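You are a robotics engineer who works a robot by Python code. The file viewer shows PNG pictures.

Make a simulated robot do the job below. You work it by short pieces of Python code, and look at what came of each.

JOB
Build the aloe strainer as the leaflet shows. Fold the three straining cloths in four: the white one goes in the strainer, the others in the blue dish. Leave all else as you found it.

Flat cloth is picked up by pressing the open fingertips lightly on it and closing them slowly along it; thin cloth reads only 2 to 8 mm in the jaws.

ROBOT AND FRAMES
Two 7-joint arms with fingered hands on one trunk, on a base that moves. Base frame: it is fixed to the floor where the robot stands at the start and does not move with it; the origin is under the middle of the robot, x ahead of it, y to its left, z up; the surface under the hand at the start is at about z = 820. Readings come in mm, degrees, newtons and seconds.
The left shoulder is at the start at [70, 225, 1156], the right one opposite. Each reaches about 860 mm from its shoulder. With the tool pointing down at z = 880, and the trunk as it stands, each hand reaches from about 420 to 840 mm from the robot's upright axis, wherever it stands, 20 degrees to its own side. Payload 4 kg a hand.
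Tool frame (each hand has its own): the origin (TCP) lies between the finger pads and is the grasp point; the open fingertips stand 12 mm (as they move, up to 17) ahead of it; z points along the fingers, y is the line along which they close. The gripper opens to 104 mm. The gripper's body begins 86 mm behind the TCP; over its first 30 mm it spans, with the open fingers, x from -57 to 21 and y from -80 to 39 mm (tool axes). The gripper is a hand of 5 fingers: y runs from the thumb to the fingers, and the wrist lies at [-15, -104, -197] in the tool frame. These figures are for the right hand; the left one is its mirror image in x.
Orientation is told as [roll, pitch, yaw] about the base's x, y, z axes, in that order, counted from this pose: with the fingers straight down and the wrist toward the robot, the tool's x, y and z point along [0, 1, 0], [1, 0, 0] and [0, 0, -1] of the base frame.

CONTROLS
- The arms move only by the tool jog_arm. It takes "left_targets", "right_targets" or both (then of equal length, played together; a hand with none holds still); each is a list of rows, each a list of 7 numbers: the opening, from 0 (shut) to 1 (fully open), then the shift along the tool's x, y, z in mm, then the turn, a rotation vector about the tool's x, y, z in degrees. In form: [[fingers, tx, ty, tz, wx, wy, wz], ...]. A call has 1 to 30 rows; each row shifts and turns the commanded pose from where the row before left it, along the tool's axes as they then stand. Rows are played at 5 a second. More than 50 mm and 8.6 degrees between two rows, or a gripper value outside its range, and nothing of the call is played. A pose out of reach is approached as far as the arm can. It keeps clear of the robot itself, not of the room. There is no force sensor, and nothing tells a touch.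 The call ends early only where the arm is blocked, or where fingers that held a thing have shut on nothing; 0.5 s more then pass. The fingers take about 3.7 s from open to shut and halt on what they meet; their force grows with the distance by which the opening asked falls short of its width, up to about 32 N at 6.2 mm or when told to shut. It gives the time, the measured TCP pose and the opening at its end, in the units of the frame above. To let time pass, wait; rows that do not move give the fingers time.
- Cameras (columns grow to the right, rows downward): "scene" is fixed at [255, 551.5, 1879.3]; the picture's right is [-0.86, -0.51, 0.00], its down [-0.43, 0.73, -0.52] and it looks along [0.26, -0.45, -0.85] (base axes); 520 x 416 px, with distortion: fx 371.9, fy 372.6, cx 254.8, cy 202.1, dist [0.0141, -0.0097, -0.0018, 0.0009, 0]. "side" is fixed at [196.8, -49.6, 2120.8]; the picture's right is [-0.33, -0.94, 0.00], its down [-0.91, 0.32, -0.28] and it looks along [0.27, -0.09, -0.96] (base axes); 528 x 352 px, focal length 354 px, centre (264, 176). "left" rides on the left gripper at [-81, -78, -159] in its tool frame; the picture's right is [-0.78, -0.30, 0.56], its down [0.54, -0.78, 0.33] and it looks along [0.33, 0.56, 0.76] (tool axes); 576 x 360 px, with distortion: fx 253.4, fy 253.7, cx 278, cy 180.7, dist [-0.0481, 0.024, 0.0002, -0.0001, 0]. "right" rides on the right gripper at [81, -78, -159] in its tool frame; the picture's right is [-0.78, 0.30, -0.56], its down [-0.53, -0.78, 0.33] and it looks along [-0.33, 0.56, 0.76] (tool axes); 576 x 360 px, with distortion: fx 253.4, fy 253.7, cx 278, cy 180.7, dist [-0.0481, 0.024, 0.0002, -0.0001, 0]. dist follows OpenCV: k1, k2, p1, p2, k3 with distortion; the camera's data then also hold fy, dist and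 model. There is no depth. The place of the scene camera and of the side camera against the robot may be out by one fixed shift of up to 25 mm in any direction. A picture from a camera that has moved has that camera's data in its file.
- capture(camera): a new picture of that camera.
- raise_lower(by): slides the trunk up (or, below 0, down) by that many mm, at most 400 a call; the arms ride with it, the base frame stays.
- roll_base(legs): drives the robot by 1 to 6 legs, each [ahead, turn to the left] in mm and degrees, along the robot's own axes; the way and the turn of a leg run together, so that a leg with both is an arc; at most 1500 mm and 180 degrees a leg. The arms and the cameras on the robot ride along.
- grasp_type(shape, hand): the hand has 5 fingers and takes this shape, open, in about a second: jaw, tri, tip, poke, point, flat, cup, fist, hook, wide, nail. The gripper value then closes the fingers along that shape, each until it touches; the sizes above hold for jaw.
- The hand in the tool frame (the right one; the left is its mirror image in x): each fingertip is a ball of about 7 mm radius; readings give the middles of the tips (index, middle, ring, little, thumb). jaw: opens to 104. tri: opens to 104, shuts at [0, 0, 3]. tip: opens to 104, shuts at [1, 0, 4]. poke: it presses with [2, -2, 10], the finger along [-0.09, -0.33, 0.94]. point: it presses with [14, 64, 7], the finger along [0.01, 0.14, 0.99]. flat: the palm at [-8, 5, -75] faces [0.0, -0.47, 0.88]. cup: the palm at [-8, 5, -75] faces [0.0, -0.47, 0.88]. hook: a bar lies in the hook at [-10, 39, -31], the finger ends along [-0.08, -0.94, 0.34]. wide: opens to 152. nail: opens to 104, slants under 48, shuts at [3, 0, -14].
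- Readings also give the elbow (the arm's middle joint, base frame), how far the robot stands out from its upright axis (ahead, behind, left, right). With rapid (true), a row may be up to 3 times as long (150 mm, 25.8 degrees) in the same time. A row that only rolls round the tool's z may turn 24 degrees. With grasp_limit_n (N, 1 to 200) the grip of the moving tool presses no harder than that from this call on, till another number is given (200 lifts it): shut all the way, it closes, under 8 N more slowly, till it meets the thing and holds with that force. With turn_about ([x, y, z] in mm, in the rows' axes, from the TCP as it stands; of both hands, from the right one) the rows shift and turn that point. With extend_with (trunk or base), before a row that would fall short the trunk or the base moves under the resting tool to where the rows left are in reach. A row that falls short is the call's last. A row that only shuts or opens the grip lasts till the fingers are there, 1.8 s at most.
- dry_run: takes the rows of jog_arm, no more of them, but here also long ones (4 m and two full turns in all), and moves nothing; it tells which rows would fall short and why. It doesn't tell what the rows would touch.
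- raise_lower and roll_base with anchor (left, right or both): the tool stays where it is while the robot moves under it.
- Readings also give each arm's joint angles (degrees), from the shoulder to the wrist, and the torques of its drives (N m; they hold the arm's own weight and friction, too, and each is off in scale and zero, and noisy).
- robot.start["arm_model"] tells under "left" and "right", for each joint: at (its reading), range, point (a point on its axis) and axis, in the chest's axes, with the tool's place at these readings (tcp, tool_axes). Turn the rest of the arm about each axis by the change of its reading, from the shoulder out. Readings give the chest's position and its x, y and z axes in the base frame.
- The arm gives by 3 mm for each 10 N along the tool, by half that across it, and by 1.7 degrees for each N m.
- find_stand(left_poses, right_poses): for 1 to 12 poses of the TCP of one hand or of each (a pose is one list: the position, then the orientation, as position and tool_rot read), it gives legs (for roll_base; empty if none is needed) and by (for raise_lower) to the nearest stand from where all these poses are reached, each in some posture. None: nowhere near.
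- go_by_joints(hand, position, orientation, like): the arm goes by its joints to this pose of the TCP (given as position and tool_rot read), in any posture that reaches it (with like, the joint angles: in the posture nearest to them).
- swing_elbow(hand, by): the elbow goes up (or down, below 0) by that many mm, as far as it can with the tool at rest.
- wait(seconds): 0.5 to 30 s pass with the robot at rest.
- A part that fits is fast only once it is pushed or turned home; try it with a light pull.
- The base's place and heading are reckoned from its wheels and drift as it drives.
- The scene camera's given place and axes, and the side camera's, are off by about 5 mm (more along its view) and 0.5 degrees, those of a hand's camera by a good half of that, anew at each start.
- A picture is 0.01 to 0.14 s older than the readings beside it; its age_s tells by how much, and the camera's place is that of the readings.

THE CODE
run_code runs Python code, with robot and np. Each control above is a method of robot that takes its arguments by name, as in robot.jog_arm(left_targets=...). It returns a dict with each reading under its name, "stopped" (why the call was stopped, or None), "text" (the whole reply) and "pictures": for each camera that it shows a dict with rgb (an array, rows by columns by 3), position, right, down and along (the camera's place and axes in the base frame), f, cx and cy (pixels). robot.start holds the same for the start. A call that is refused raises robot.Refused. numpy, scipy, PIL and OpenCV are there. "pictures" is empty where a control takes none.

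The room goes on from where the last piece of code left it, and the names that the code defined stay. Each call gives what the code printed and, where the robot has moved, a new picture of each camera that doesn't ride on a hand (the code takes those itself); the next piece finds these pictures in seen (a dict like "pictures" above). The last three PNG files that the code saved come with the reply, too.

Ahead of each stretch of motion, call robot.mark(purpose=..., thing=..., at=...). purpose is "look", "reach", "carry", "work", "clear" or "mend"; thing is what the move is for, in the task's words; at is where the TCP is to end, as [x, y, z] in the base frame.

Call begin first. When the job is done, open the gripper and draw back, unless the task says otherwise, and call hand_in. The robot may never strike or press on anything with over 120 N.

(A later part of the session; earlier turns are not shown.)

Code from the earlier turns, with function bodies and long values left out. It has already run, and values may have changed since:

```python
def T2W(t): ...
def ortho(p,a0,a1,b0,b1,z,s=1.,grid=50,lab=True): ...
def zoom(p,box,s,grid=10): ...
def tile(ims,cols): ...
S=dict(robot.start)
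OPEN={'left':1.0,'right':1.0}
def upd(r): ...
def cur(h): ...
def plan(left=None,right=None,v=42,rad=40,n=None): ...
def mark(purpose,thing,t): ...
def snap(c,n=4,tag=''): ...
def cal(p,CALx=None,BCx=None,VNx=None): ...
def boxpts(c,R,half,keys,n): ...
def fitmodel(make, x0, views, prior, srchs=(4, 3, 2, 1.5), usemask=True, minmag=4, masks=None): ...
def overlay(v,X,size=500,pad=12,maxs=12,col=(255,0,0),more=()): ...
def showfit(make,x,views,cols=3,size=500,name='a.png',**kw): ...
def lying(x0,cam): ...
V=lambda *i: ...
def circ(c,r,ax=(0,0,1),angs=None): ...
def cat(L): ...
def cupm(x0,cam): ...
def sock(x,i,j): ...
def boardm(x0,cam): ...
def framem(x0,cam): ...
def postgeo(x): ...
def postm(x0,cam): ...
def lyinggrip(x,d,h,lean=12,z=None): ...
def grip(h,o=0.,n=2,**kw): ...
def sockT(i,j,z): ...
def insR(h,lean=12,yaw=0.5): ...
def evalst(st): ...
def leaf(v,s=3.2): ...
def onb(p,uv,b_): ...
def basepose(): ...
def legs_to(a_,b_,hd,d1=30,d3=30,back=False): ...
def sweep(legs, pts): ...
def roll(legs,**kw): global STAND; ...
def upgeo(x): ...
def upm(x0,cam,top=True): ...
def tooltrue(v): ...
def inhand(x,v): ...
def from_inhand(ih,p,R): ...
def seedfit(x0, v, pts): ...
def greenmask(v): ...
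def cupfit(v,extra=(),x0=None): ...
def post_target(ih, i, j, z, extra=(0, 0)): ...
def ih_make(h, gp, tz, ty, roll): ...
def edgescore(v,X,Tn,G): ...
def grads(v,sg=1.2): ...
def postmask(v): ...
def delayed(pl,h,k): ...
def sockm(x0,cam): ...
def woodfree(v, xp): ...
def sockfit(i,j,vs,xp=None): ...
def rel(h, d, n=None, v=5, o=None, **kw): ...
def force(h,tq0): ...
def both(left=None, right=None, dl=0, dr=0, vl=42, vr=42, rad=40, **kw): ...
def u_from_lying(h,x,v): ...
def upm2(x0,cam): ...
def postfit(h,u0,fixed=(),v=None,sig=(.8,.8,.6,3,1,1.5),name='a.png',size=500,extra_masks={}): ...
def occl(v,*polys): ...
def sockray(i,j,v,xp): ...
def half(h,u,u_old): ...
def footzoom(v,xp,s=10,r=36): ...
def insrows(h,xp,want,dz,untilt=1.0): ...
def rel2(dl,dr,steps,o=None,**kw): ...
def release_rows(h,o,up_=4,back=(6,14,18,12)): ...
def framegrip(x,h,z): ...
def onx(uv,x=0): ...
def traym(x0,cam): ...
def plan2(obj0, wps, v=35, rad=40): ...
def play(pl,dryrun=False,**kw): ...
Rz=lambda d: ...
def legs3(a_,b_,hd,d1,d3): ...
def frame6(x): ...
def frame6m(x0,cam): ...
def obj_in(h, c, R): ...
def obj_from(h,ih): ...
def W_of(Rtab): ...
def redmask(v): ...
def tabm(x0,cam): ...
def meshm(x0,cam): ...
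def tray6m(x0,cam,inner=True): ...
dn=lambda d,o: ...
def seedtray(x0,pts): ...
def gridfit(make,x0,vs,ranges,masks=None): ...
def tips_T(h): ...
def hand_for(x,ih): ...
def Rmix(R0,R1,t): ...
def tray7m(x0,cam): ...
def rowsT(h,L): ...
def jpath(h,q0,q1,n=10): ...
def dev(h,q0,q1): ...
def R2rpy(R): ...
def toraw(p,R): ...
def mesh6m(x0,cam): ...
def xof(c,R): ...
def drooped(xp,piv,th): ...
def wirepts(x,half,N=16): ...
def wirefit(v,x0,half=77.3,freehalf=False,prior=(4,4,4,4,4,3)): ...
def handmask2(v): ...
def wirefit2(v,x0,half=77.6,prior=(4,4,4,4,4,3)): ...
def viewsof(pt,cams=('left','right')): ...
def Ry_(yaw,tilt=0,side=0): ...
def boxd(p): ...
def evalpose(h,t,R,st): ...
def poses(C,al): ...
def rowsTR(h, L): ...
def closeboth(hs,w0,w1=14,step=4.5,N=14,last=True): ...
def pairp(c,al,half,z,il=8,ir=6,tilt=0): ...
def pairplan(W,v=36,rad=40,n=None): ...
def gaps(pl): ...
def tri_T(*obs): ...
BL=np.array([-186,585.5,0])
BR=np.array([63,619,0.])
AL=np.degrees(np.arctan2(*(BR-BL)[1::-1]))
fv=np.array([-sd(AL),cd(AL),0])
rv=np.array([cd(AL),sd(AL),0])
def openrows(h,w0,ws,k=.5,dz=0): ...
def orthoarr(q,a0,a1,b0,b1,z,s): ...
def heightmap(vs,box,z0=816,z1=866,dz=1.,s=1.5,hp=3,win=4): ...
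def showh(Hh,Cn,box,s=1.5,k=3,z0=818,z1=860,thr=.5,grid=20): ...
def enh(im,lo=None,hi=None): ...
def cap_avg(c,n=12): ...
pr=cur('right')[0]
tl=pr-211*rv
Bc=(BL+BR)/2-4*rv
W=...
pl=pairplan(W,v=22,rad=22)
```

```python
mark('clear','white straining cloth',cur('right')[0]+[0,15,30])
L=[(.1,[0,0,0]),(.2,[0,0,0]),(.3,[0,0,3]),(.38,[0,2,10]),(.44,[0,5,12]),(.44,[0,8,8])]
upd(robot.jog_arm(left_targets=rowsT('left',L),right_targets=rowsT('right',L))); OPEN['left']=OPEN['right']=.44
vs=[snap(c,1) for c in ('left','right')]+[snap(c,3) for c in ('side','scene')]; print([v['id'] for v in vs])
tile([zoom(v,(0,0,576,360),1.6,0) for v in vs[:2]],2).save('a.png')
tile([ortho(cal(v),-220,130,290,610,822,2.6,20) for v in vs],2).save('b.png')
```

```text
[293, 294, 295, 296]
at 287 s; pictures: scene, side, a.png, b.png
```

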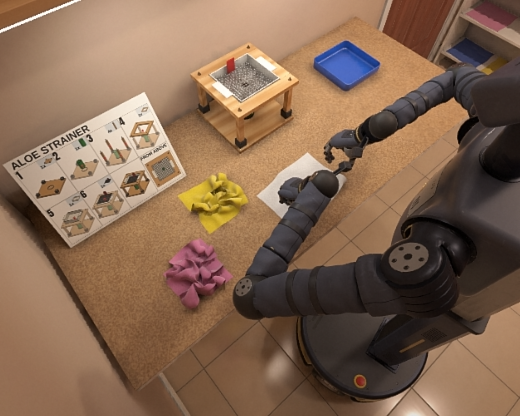

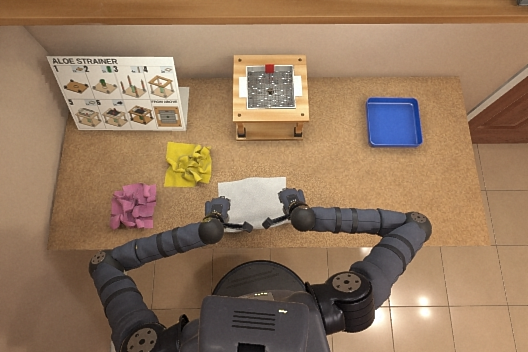

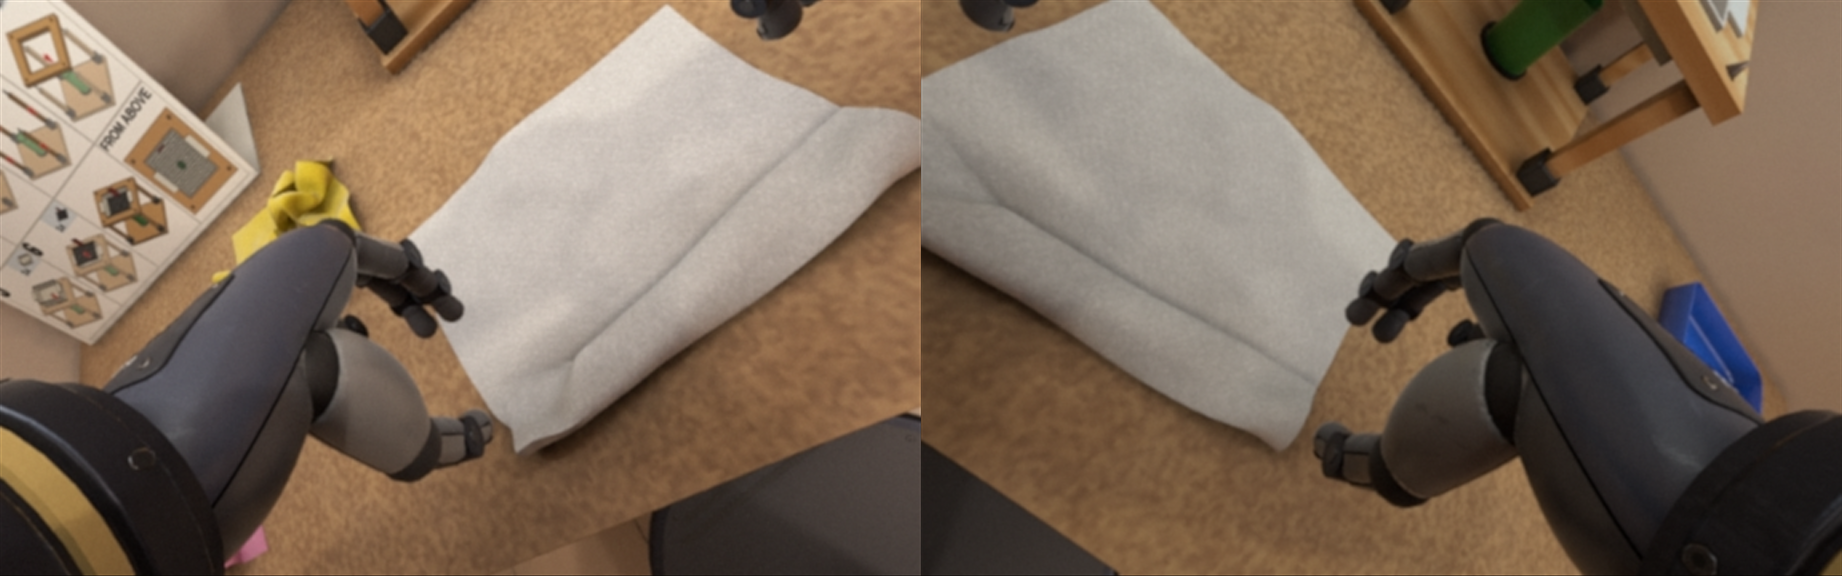

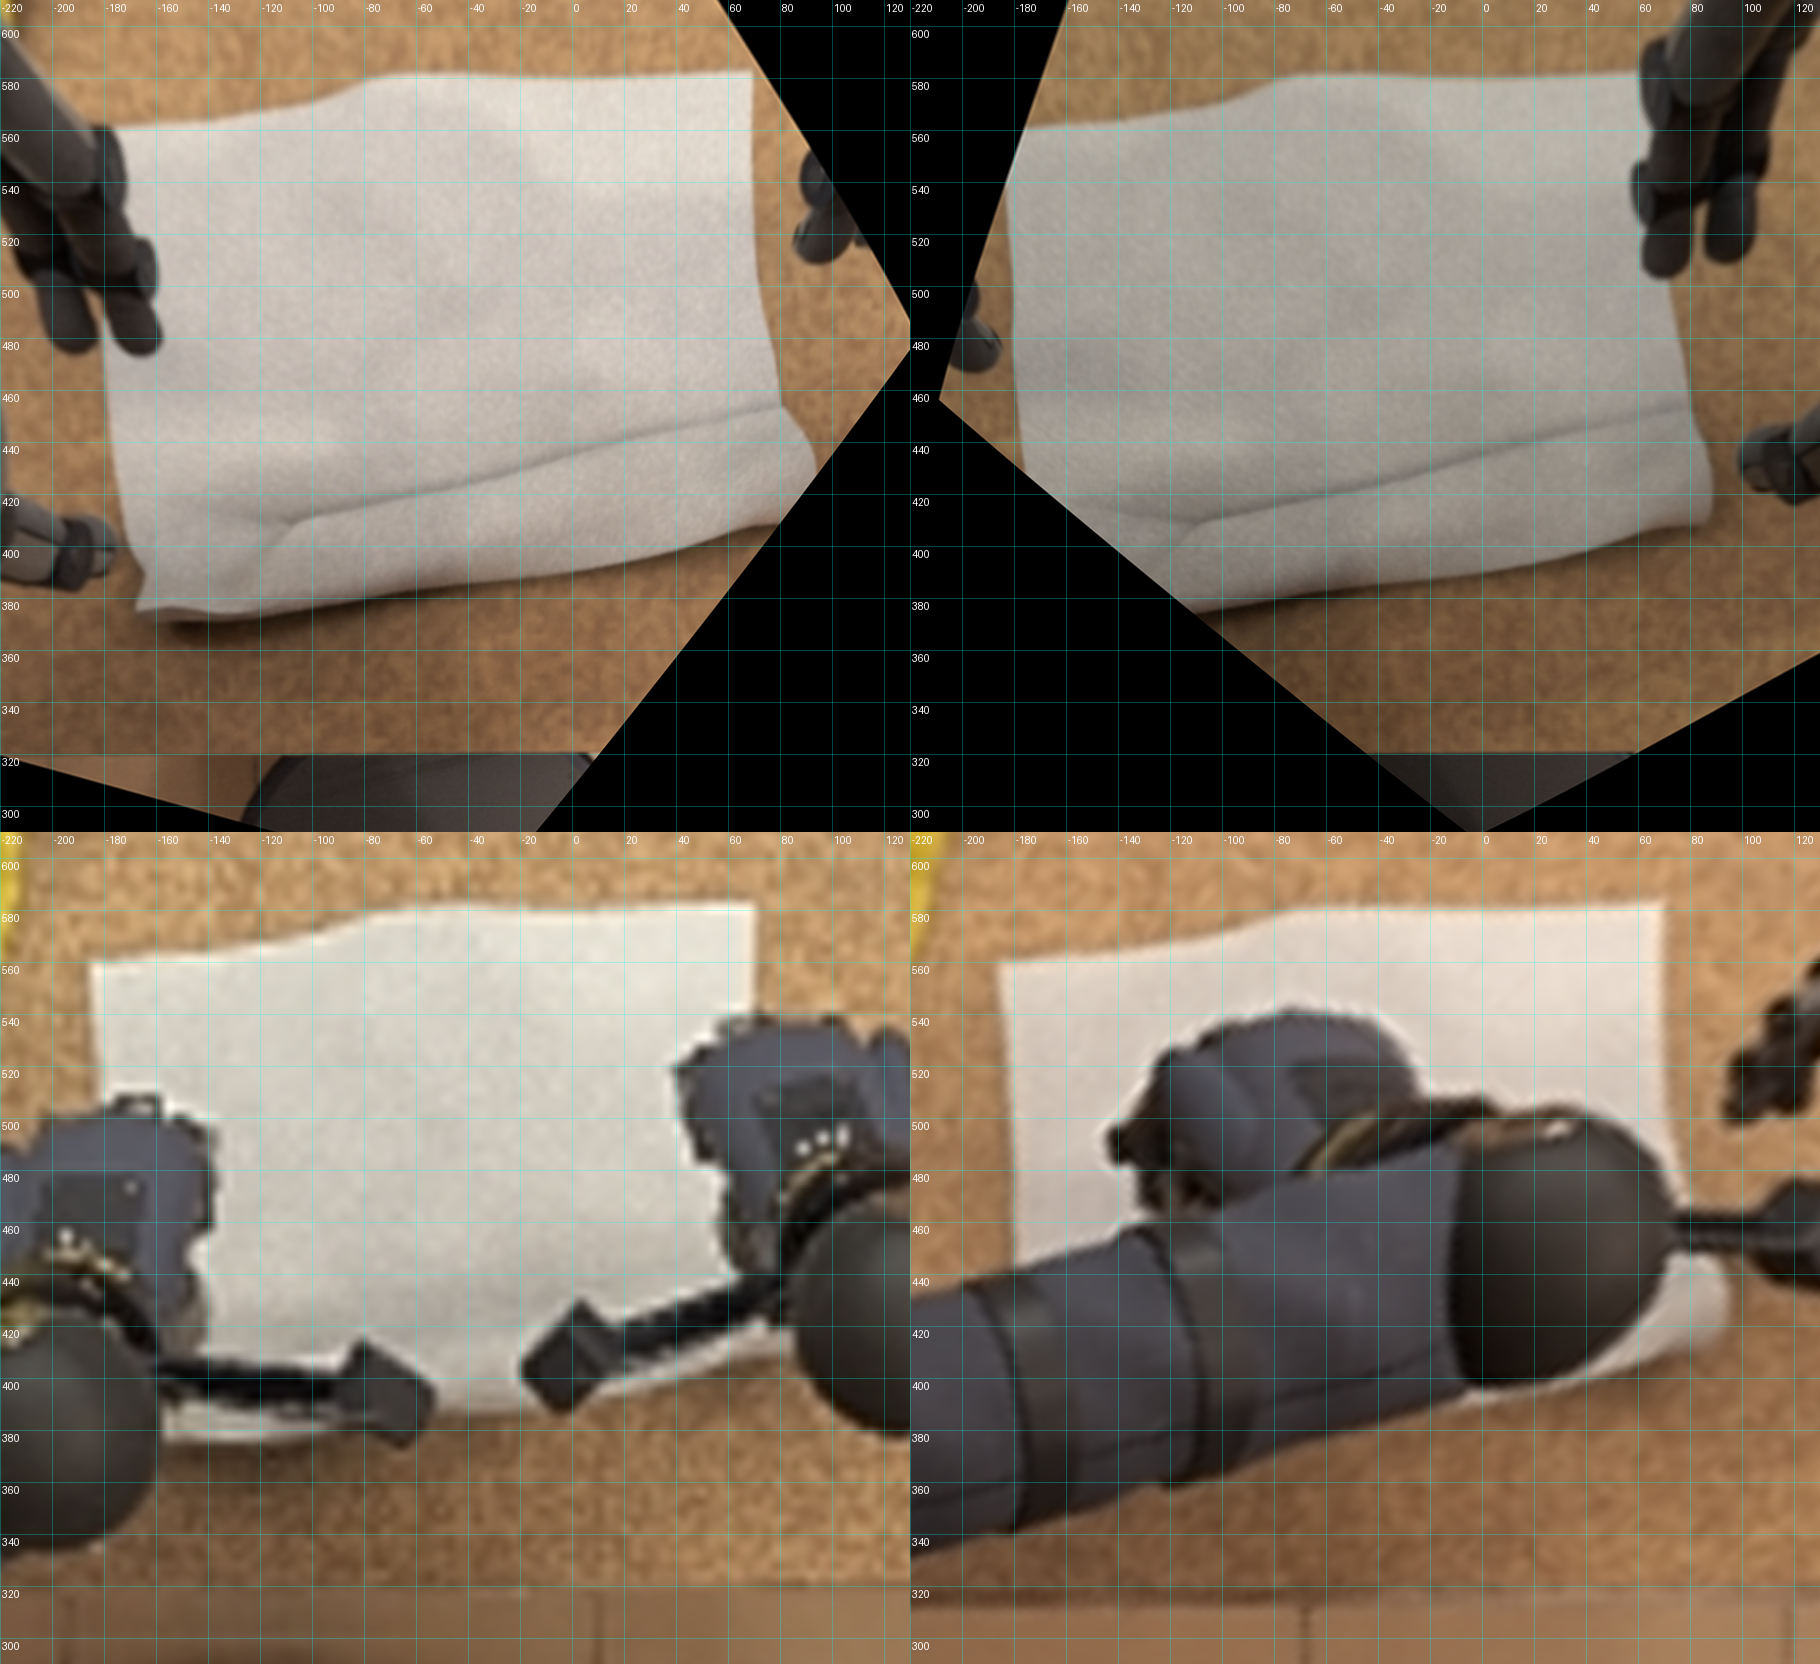

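```python
ow=22/104
gr=np.array([55,457,831.5]); Rr=Ry_(99)
hl=np.array([-163,434,872.]); Rl=Ry_(88,1.2)
mark('work','white straining cloth',gr)
pl=plan(left=[(hl,Rl,46/104)],right=[(gr+[0,0,25],Rr,ow),(gr+[0,0,6],Rr,ow),(gr,Rr,ow)],v=14,rad=8); gaps(pl)
tqR=np.array(S['right_joint torques'])
if play(pl,True):
    play(pl); print(force('right',tqR),S['right_fingertips'])
    v0=snap('right',1)
    upd(robot.jog_arm(right_targets=openrows('right',22,np.linspace(27.5,93.5,13),k=-.5)))
    print(cur('right')[0],force('right',tqR),S['right_fingertips'])
    vs=[snap(c,1) for c in ('left','right')]
    tile([zoom(v,(0,0,576,360),1.1,0) for v in [v0]+vs],3).save('a.png')
```

```text
spacing [211, 212, 212, 214, 215, 217, 220, 222, 223] cam min 65
8 every row is in reach
left track: max err 0.0 min margin 20 q end [ 46  34 -84 122  13 -80  72] elbow end [-472.  215. 1067.] min elbow z 1067
right track: max err 0.0 min margin 7 q end [ 24  52 -70 128   2 -78  81] elbow end [ 392.  317. 1065.] min elbow z 1065
left at [-163.3  434.4  871.3] off [-0.3  0.4 -0.7] ang 0.5 w 43.9 q [46, 34, -85, 122, 13, -80, 72] elb [-471.0, 215.0, 1067.0]
right at [ 54.5 458.5 832.5] off [-0.5  1.5  1. ] ang 0.3 w 20.9 q [28, 52, -75, 128, 3, -79, 84] elb [392.0, 321.0, 1074.0]
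[-0.7  3.  -0. ] [[8.1, 17.0, 4.0], [-8.9, 17.9, 4.4], [-24.8, -6.9, -54.8], [-36.9, -7.4, -62.1], [0.5, -14.6, 1.8]]
[ 60.3 422.  832. ] [-1.9  4.5 -2.7] [[8.7, 54.0, 4.5], [-7.8, 55.5, 3.7], [-24.8, -6.9, -54.8], [-36.9, -7.4, -62.1], [0.4, -55.1, 3.4]]
at 293 s; pictures: scene, side, a.png
```

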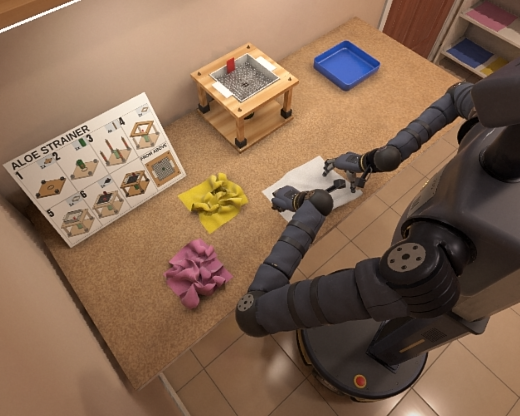

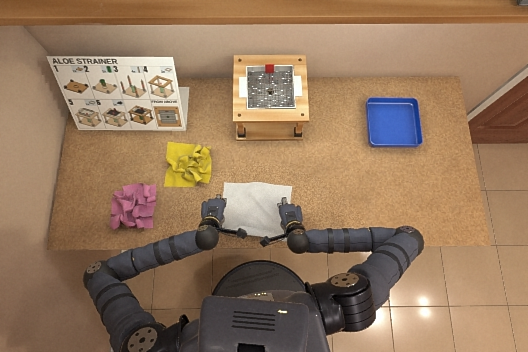

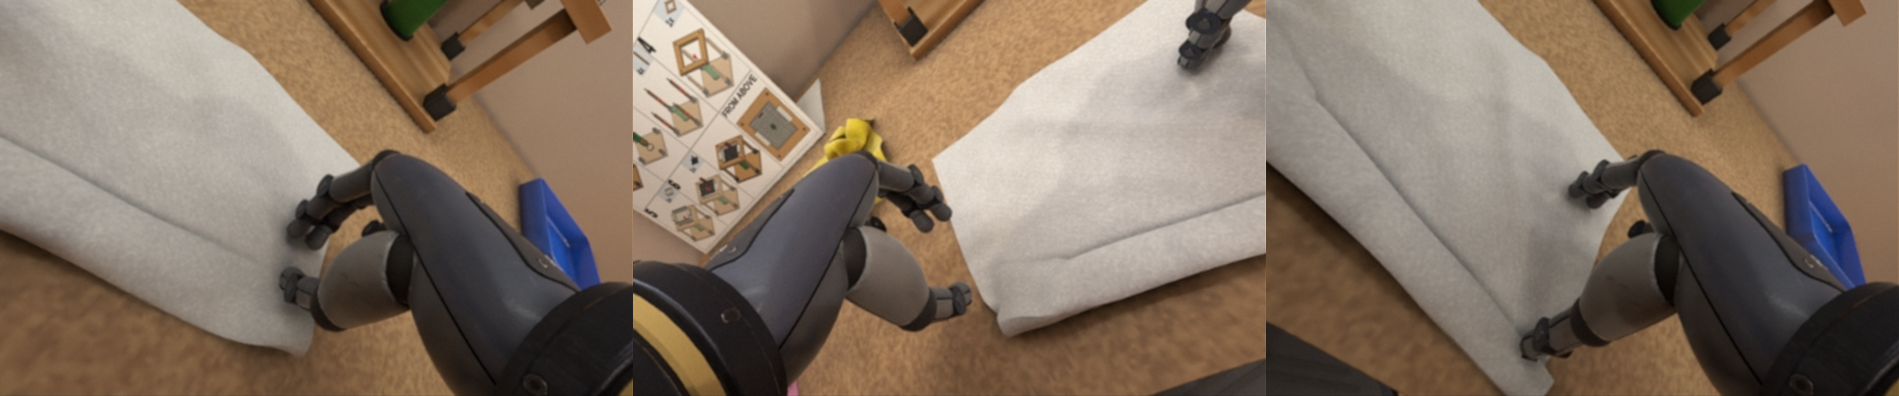

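```python
vs=vs+[snap(c,3) for c in ('side','scene')]; print([v['id'] for v in vs])
tile([ortho(cal(v),-220,130,290,610,822,2.6,20) for v in vs],2).save('b.png')
tile([zoom(vs[0],(280,180,460,330),5,20),zoom(vs[1],(160,230,340,360),5,20)],2).save('a.png')
```

```text
[298, 299, 300, 301]
at 293 s; pictures: b.png, a.png
```

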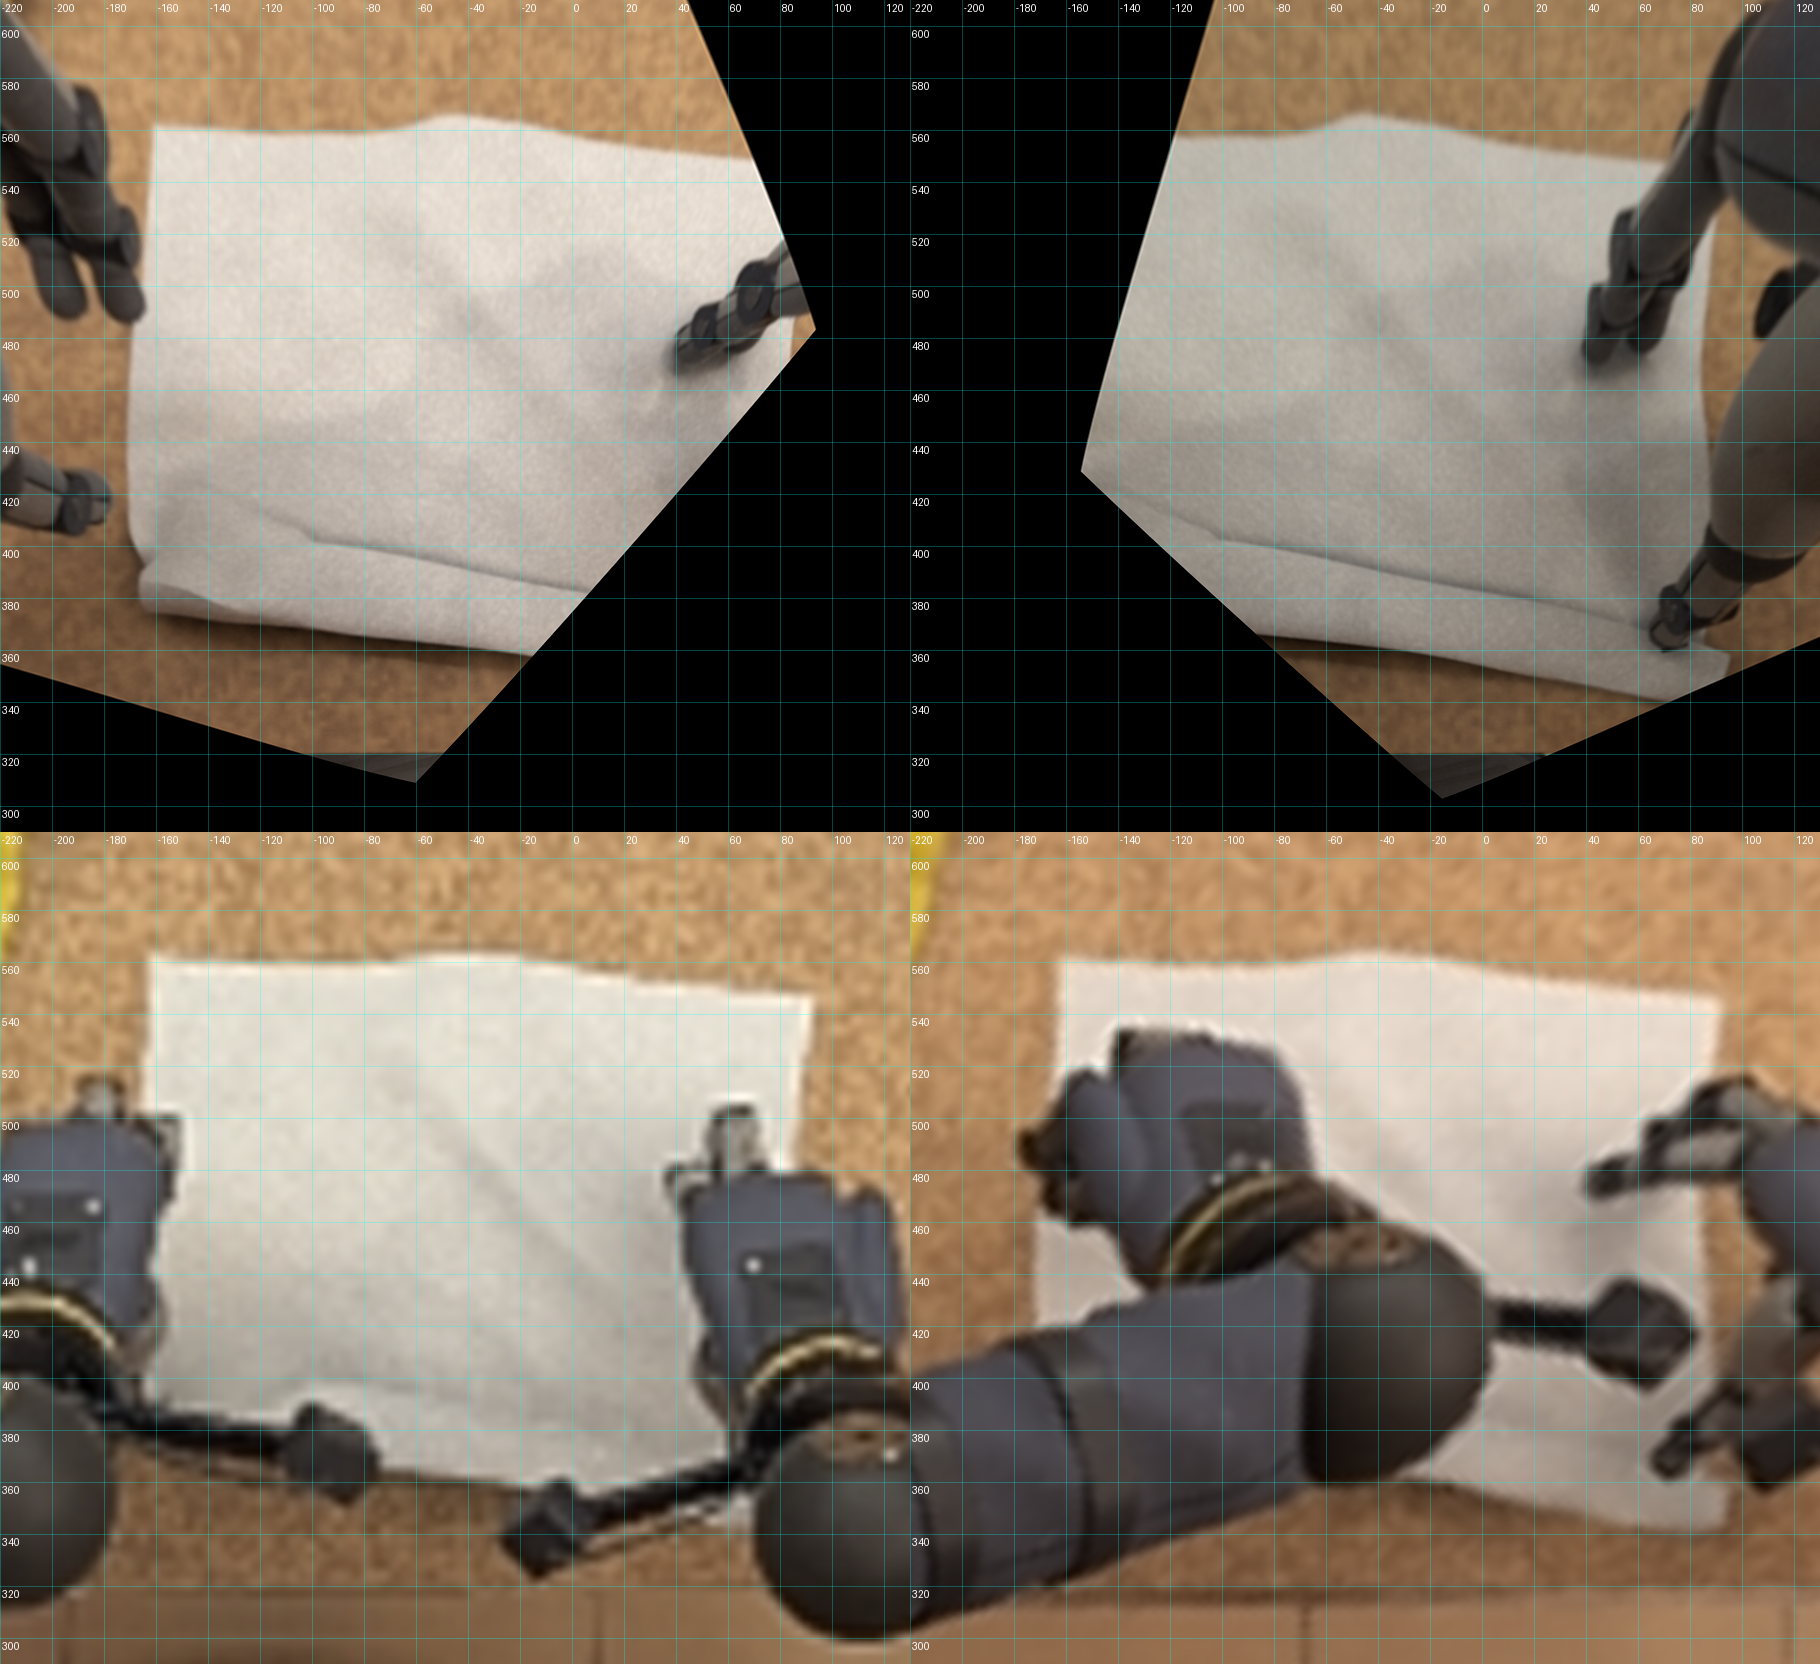

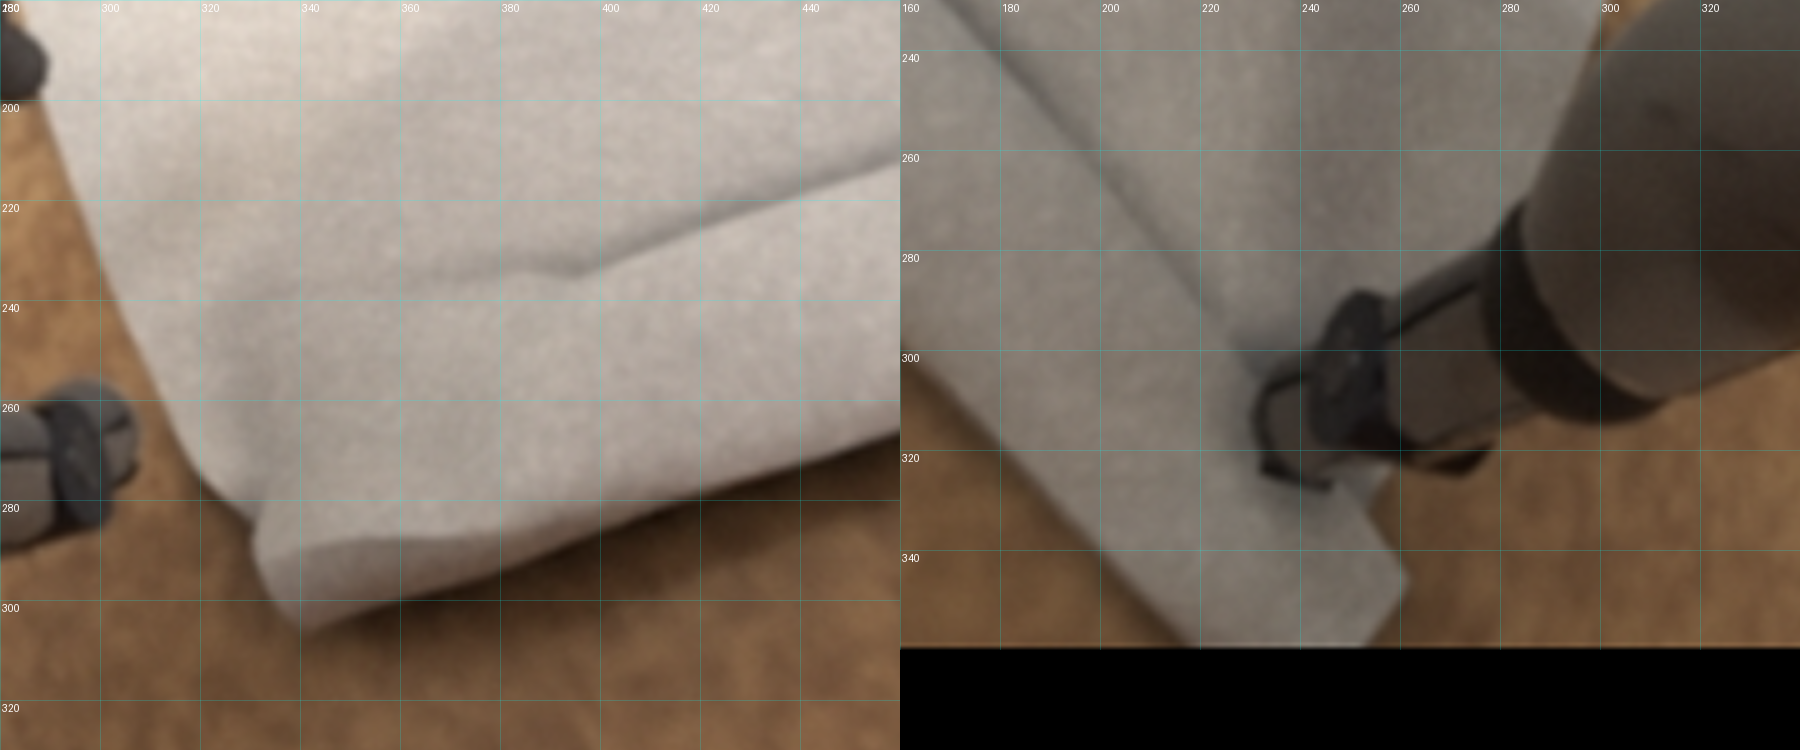

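```python
ow=24/104
gl=np.array([-143,423,830.3]); Rl=Ry_(84,-2.5)
mark('work','white straining cloth',gl)
pl=plan(left=[(gl+[0,0,25],Rl,ow),(gl+[0,0,6],Rl,ow),(gl,Rl,ow)],v=12,rad=8)
pr,Rr=cur('right')
print('cam gap',min(np.linalg.norm(T2W(a[0]-pr)+a[1]@[-81,-78,-159]-Rr@[81,-78,-159]) for a in pl['left'][1]+[(gl+[-3,-32,0],Rl)]))
tqL=np.array(S['left_joint torques'])
play(pl,True)
```

```text
cam gap 63.20141825192282
7 every row is in reach
left track: max err 0.0 min margin 22 q end [ 39  30 -82 117  12 -76  65] elbow end [-451.  201. 1036.] min elbow z 1036
at 293 s; pictures: scene, side
```

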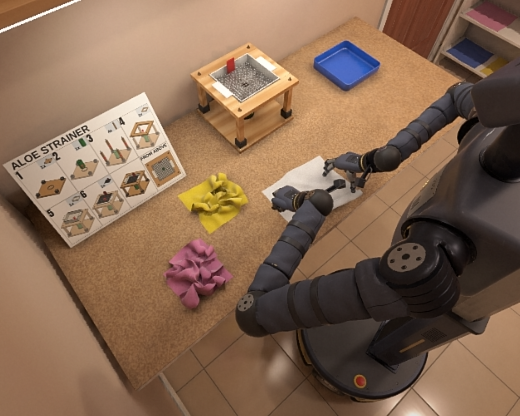

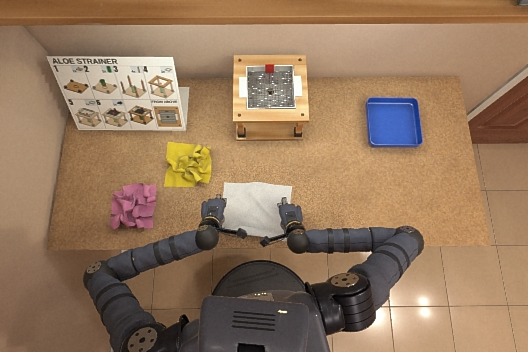

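```python
play(pl); print(force('left',tqL),S['left_fingertips'])
v0=snap('left',1)
rows=openrows('left',24,np.linspace(29.5,90,12),k=-.5)
for r in rows: r[4]=-2.2/12
upd(robot.jog_arm(left_targets=rows))
print(cur('left')[0],force('left',tqL),S['left_fingertips'])
vs=[snap(c,1) for c in ('left','right')]+[snap(c,3) for c in ('side','scene')]; print([v['id'] for v in vs])
tile([zoom(v,(0,0,576,360),1.1,0) for v in [v0]+vs[:2]],3).save('a.png')
tile([ortho(cal(v),-220,130,290,610,822,2.6,20) for v in vs[:2]],2).save('b.png')
```

```text
left at [-142.4  423.1  832.7] off [0.6 0.1 2.4] ang 0.5 w 22.3 q [44, 31, -88, 117, 13, -75, 71] elb [-457.0, 216.0, 1055.0]
[-2.8 -0.9  6.3] [[-8.4, 16.0, 2.8], [8.8, 17.8, 3.7], [25.5, -7.2, -55.9], [36.0, -8.0, -62.5], [-0.3, -19.8, 3.0]]
[-146.1  389.5  831.9] [1.  4.  1.1] [[-8.9, 52.3, 4.2], [8.2, 56.7, 3.2], [25.5, -7.2, -55.9], [36.0, -8.0, -62.5], [0.5, -53.4, 2.5]]
[303, 304, 305, 306]
at 298 s; pictures: scene, side, a.png, b.png
```

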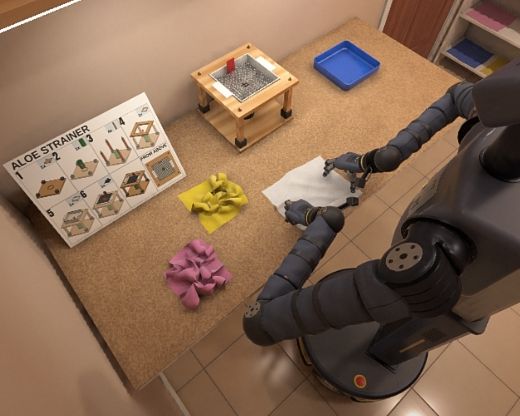

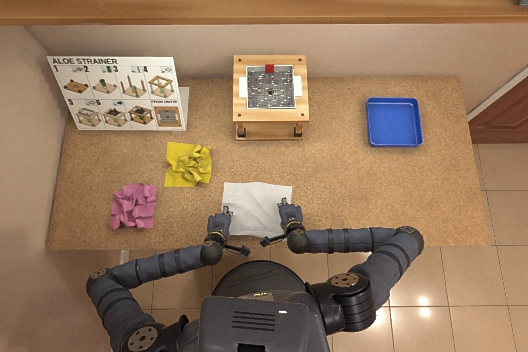

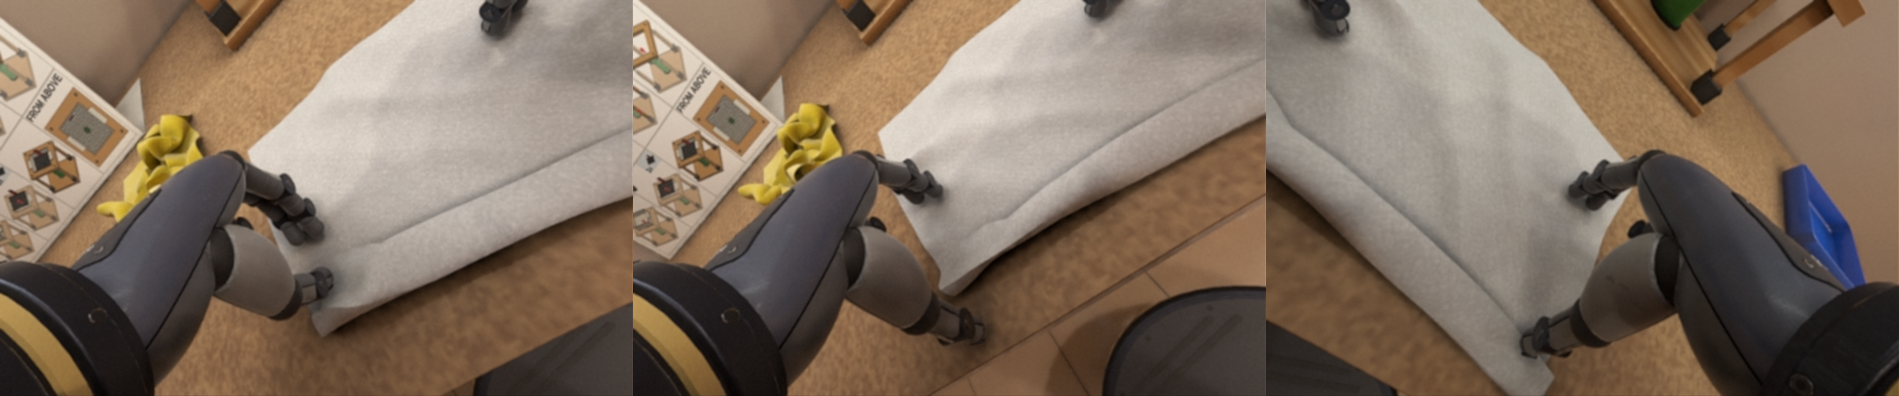

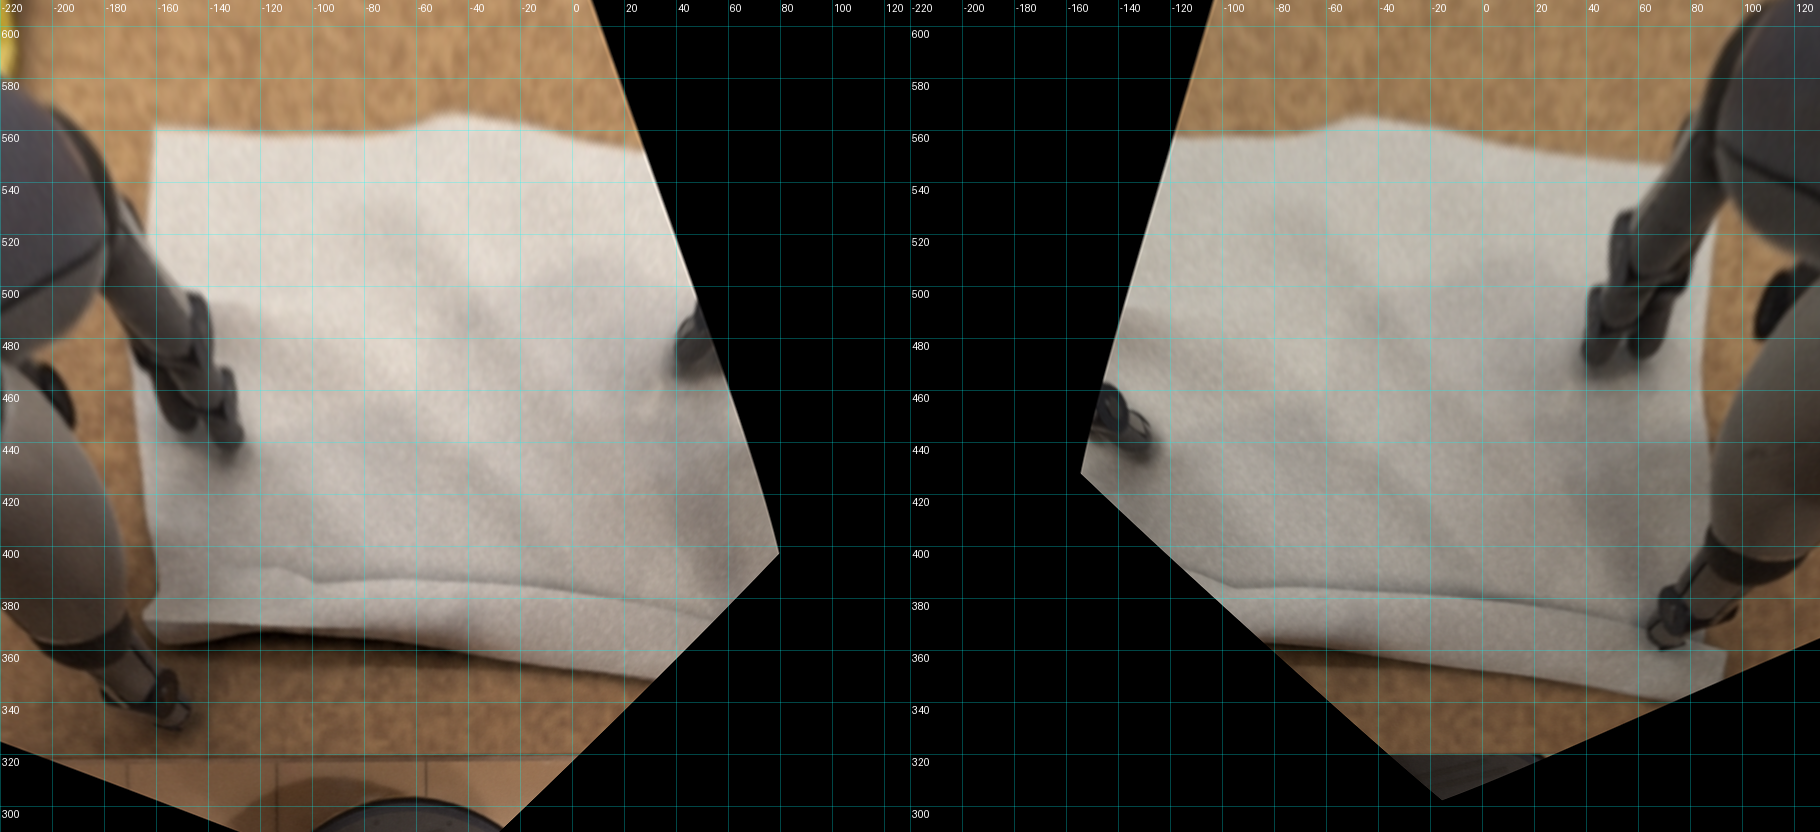

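```python
oc=41/104
AL=-3.8
gl=np.array([-150,436,829.2]); gr=np.array([71.5,421.8,829.2]); Rl=Ry_(90+AL-4,1.2); Rr=Ry_(90+AL+4,1.2)
pL,RL=cur('left'); pR,RR=cur('right')
mark('reach','white straining cloth',gr)
wl=[(pL+[0,3,26],RL,.8),(gl+[0,-5,34],Rl,.5),(gl+[0,0,18],Rl,oc),(gl+[0,0,8],Rl,oc)]
wr=[(pR+[0,0,26],RR,.82),(gr+[0,0,34],Rr,.52),(gr+[0,0,18],Rr,oc),(gr+[0,0,8],Rr,oc)]
pl=plan(left=wl,right=wr,rad=10,n=11); gaps(pl)
print([round(r[0],2) for r in pl['left'][0]],[round(r[0],2) for r in pl['right'][0]])
if play(pl,True):
    play(pl)
    vs=[snap(c,1) for c in ('left','right')]+[snap('side',3)]
    tile([ortho(cal(v),-220,130,290,610,822,2.6,20) for v in vs[:2]],2).save('b.png')
    print(S['left_fingertips'],S['right_fingertips'])
```

```text
spacing [209, 209, 209, 209, 211, 213, 217, 220, 222, 222, 222, 222] cam min 70
[0.85, 0.83, 0.81, 0.75, 0.67, 0.59, 0.51, 0.44, 0.39, 0.39, 0.39] [0.88, 0.86, 0.82, 0.76, 0.69, 0.62, 0.55, 0.47, 0.4, 0.39, 0.39]
11 every row is in reach
left track: max err 0.0 min margin 19 q end [ 36  32 -77 117   9 -73  61] elbow end [-454.  184. 1029.] min elbow z 1029
right track: max err 0.0 min margin 7 q end [ 10  49 -62 134  -7 -88  84] elbow end [ 395.  270. 1040.] min elbow z 1040
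left at [-150.3  435.9  835.9] off [-0.3 -0.1 -1.3] ang 0.7 w 40.0 q [45, 32, -88, 117, 12, -72, 70] elb [-466.0, 213.0, 1061.0]
right at [ 71.9 422.4 836.6] off [ 0.4  0.6 -0.6] ang 0.2 w 40.7 q [22, 52, -75, 133, -5, -88, 93] elb [396.0, 300.0, 1064.0]
[[-8.9, 27.2, 3.4], [9.1, 27.5, 3.7], [25.2, -6.2, -54.7], [36.8, -7.6, -61.8], [-0.2, -28.1, 3.5]] [[9.3, 27.1, 3.6], [-9.1, 27.0, 4.2], [-25.0, -6.6, -55.9], [-36.0, -7.9, -62.0], [0.3, -27.9, 2.5]]
at 300 s; pictures: scene, side, b.png
```

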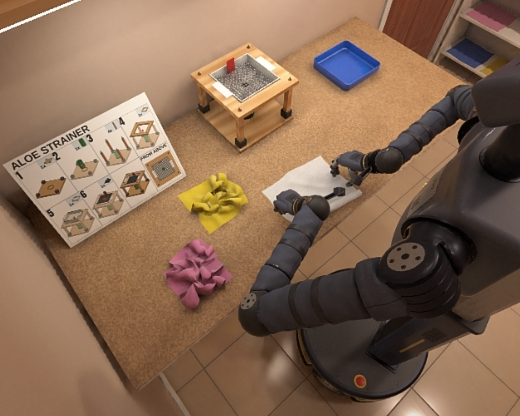

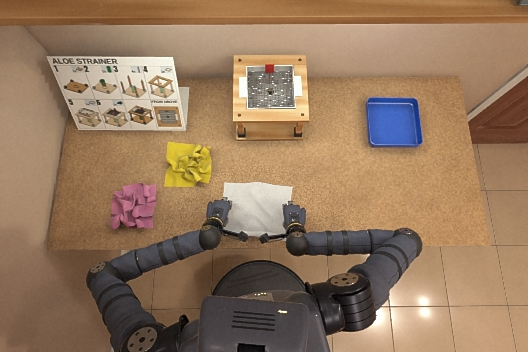

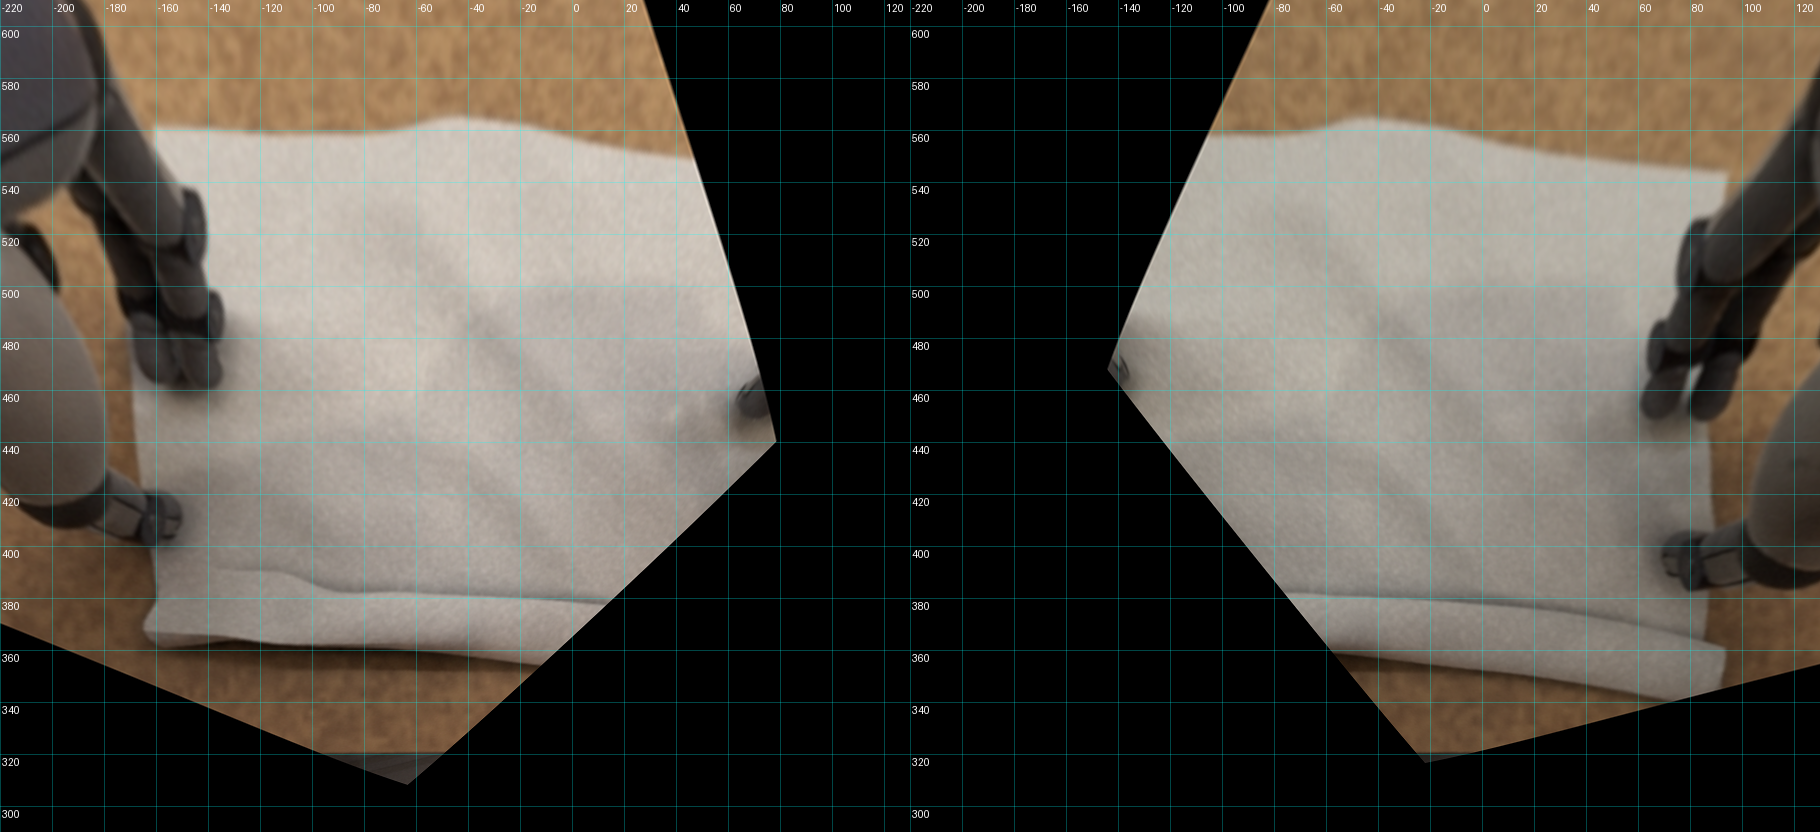

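```python
tqL=np.array(S['left_joint torques']); tqR=np.array(S['right_joint torques'])
gl=np.array([-148.5,436,829.]); gr=np.array([71.5,418.5,829.])
def pressrows(h,g,o):
    d=g-cur(h)[0]; return rowsT(h,[(o,[d[0],d[1],d[2]*.35]),(o,[0,0,d[2]*.4]),(o,[0,0,d[2]*.25])])
upd(robot.jog_arm(left_targets=pressrows('left',gl,oc),right_targets=pressrows('right',gr,oc)))
print(cur('left')[0],cur('right')[0],force('left',tqL),force('right',tqR))
closeboth(('left','right'),41,24,step=6,last=False)
v0=[snap(c,1) for c in ('left','right')]
tile([zoom(v,(0,0,576,360),1.6,0) for v in v0],2).save('a.png')
```

```text
[-147.5  436.   832.6] [ 70.6 418.  832.4] [0.7 0.4 5.1] [ 0.8 -1.6  6.8]
left w 17.6 [[-7.4, 13.0, 1.8], [10.1, 13.2, 1.6], [-0.3, -7.9, 1.2]] [-147.5  436.9  831. ]
right w 18.4 [[7.9, 14.3, 2.5], [-8.9, 14.8, 3.1], [1.7, -8.9, 0.9]] [ 71.  418.5 830.9]
at 303 s; pictures: scene, side, a.png
```

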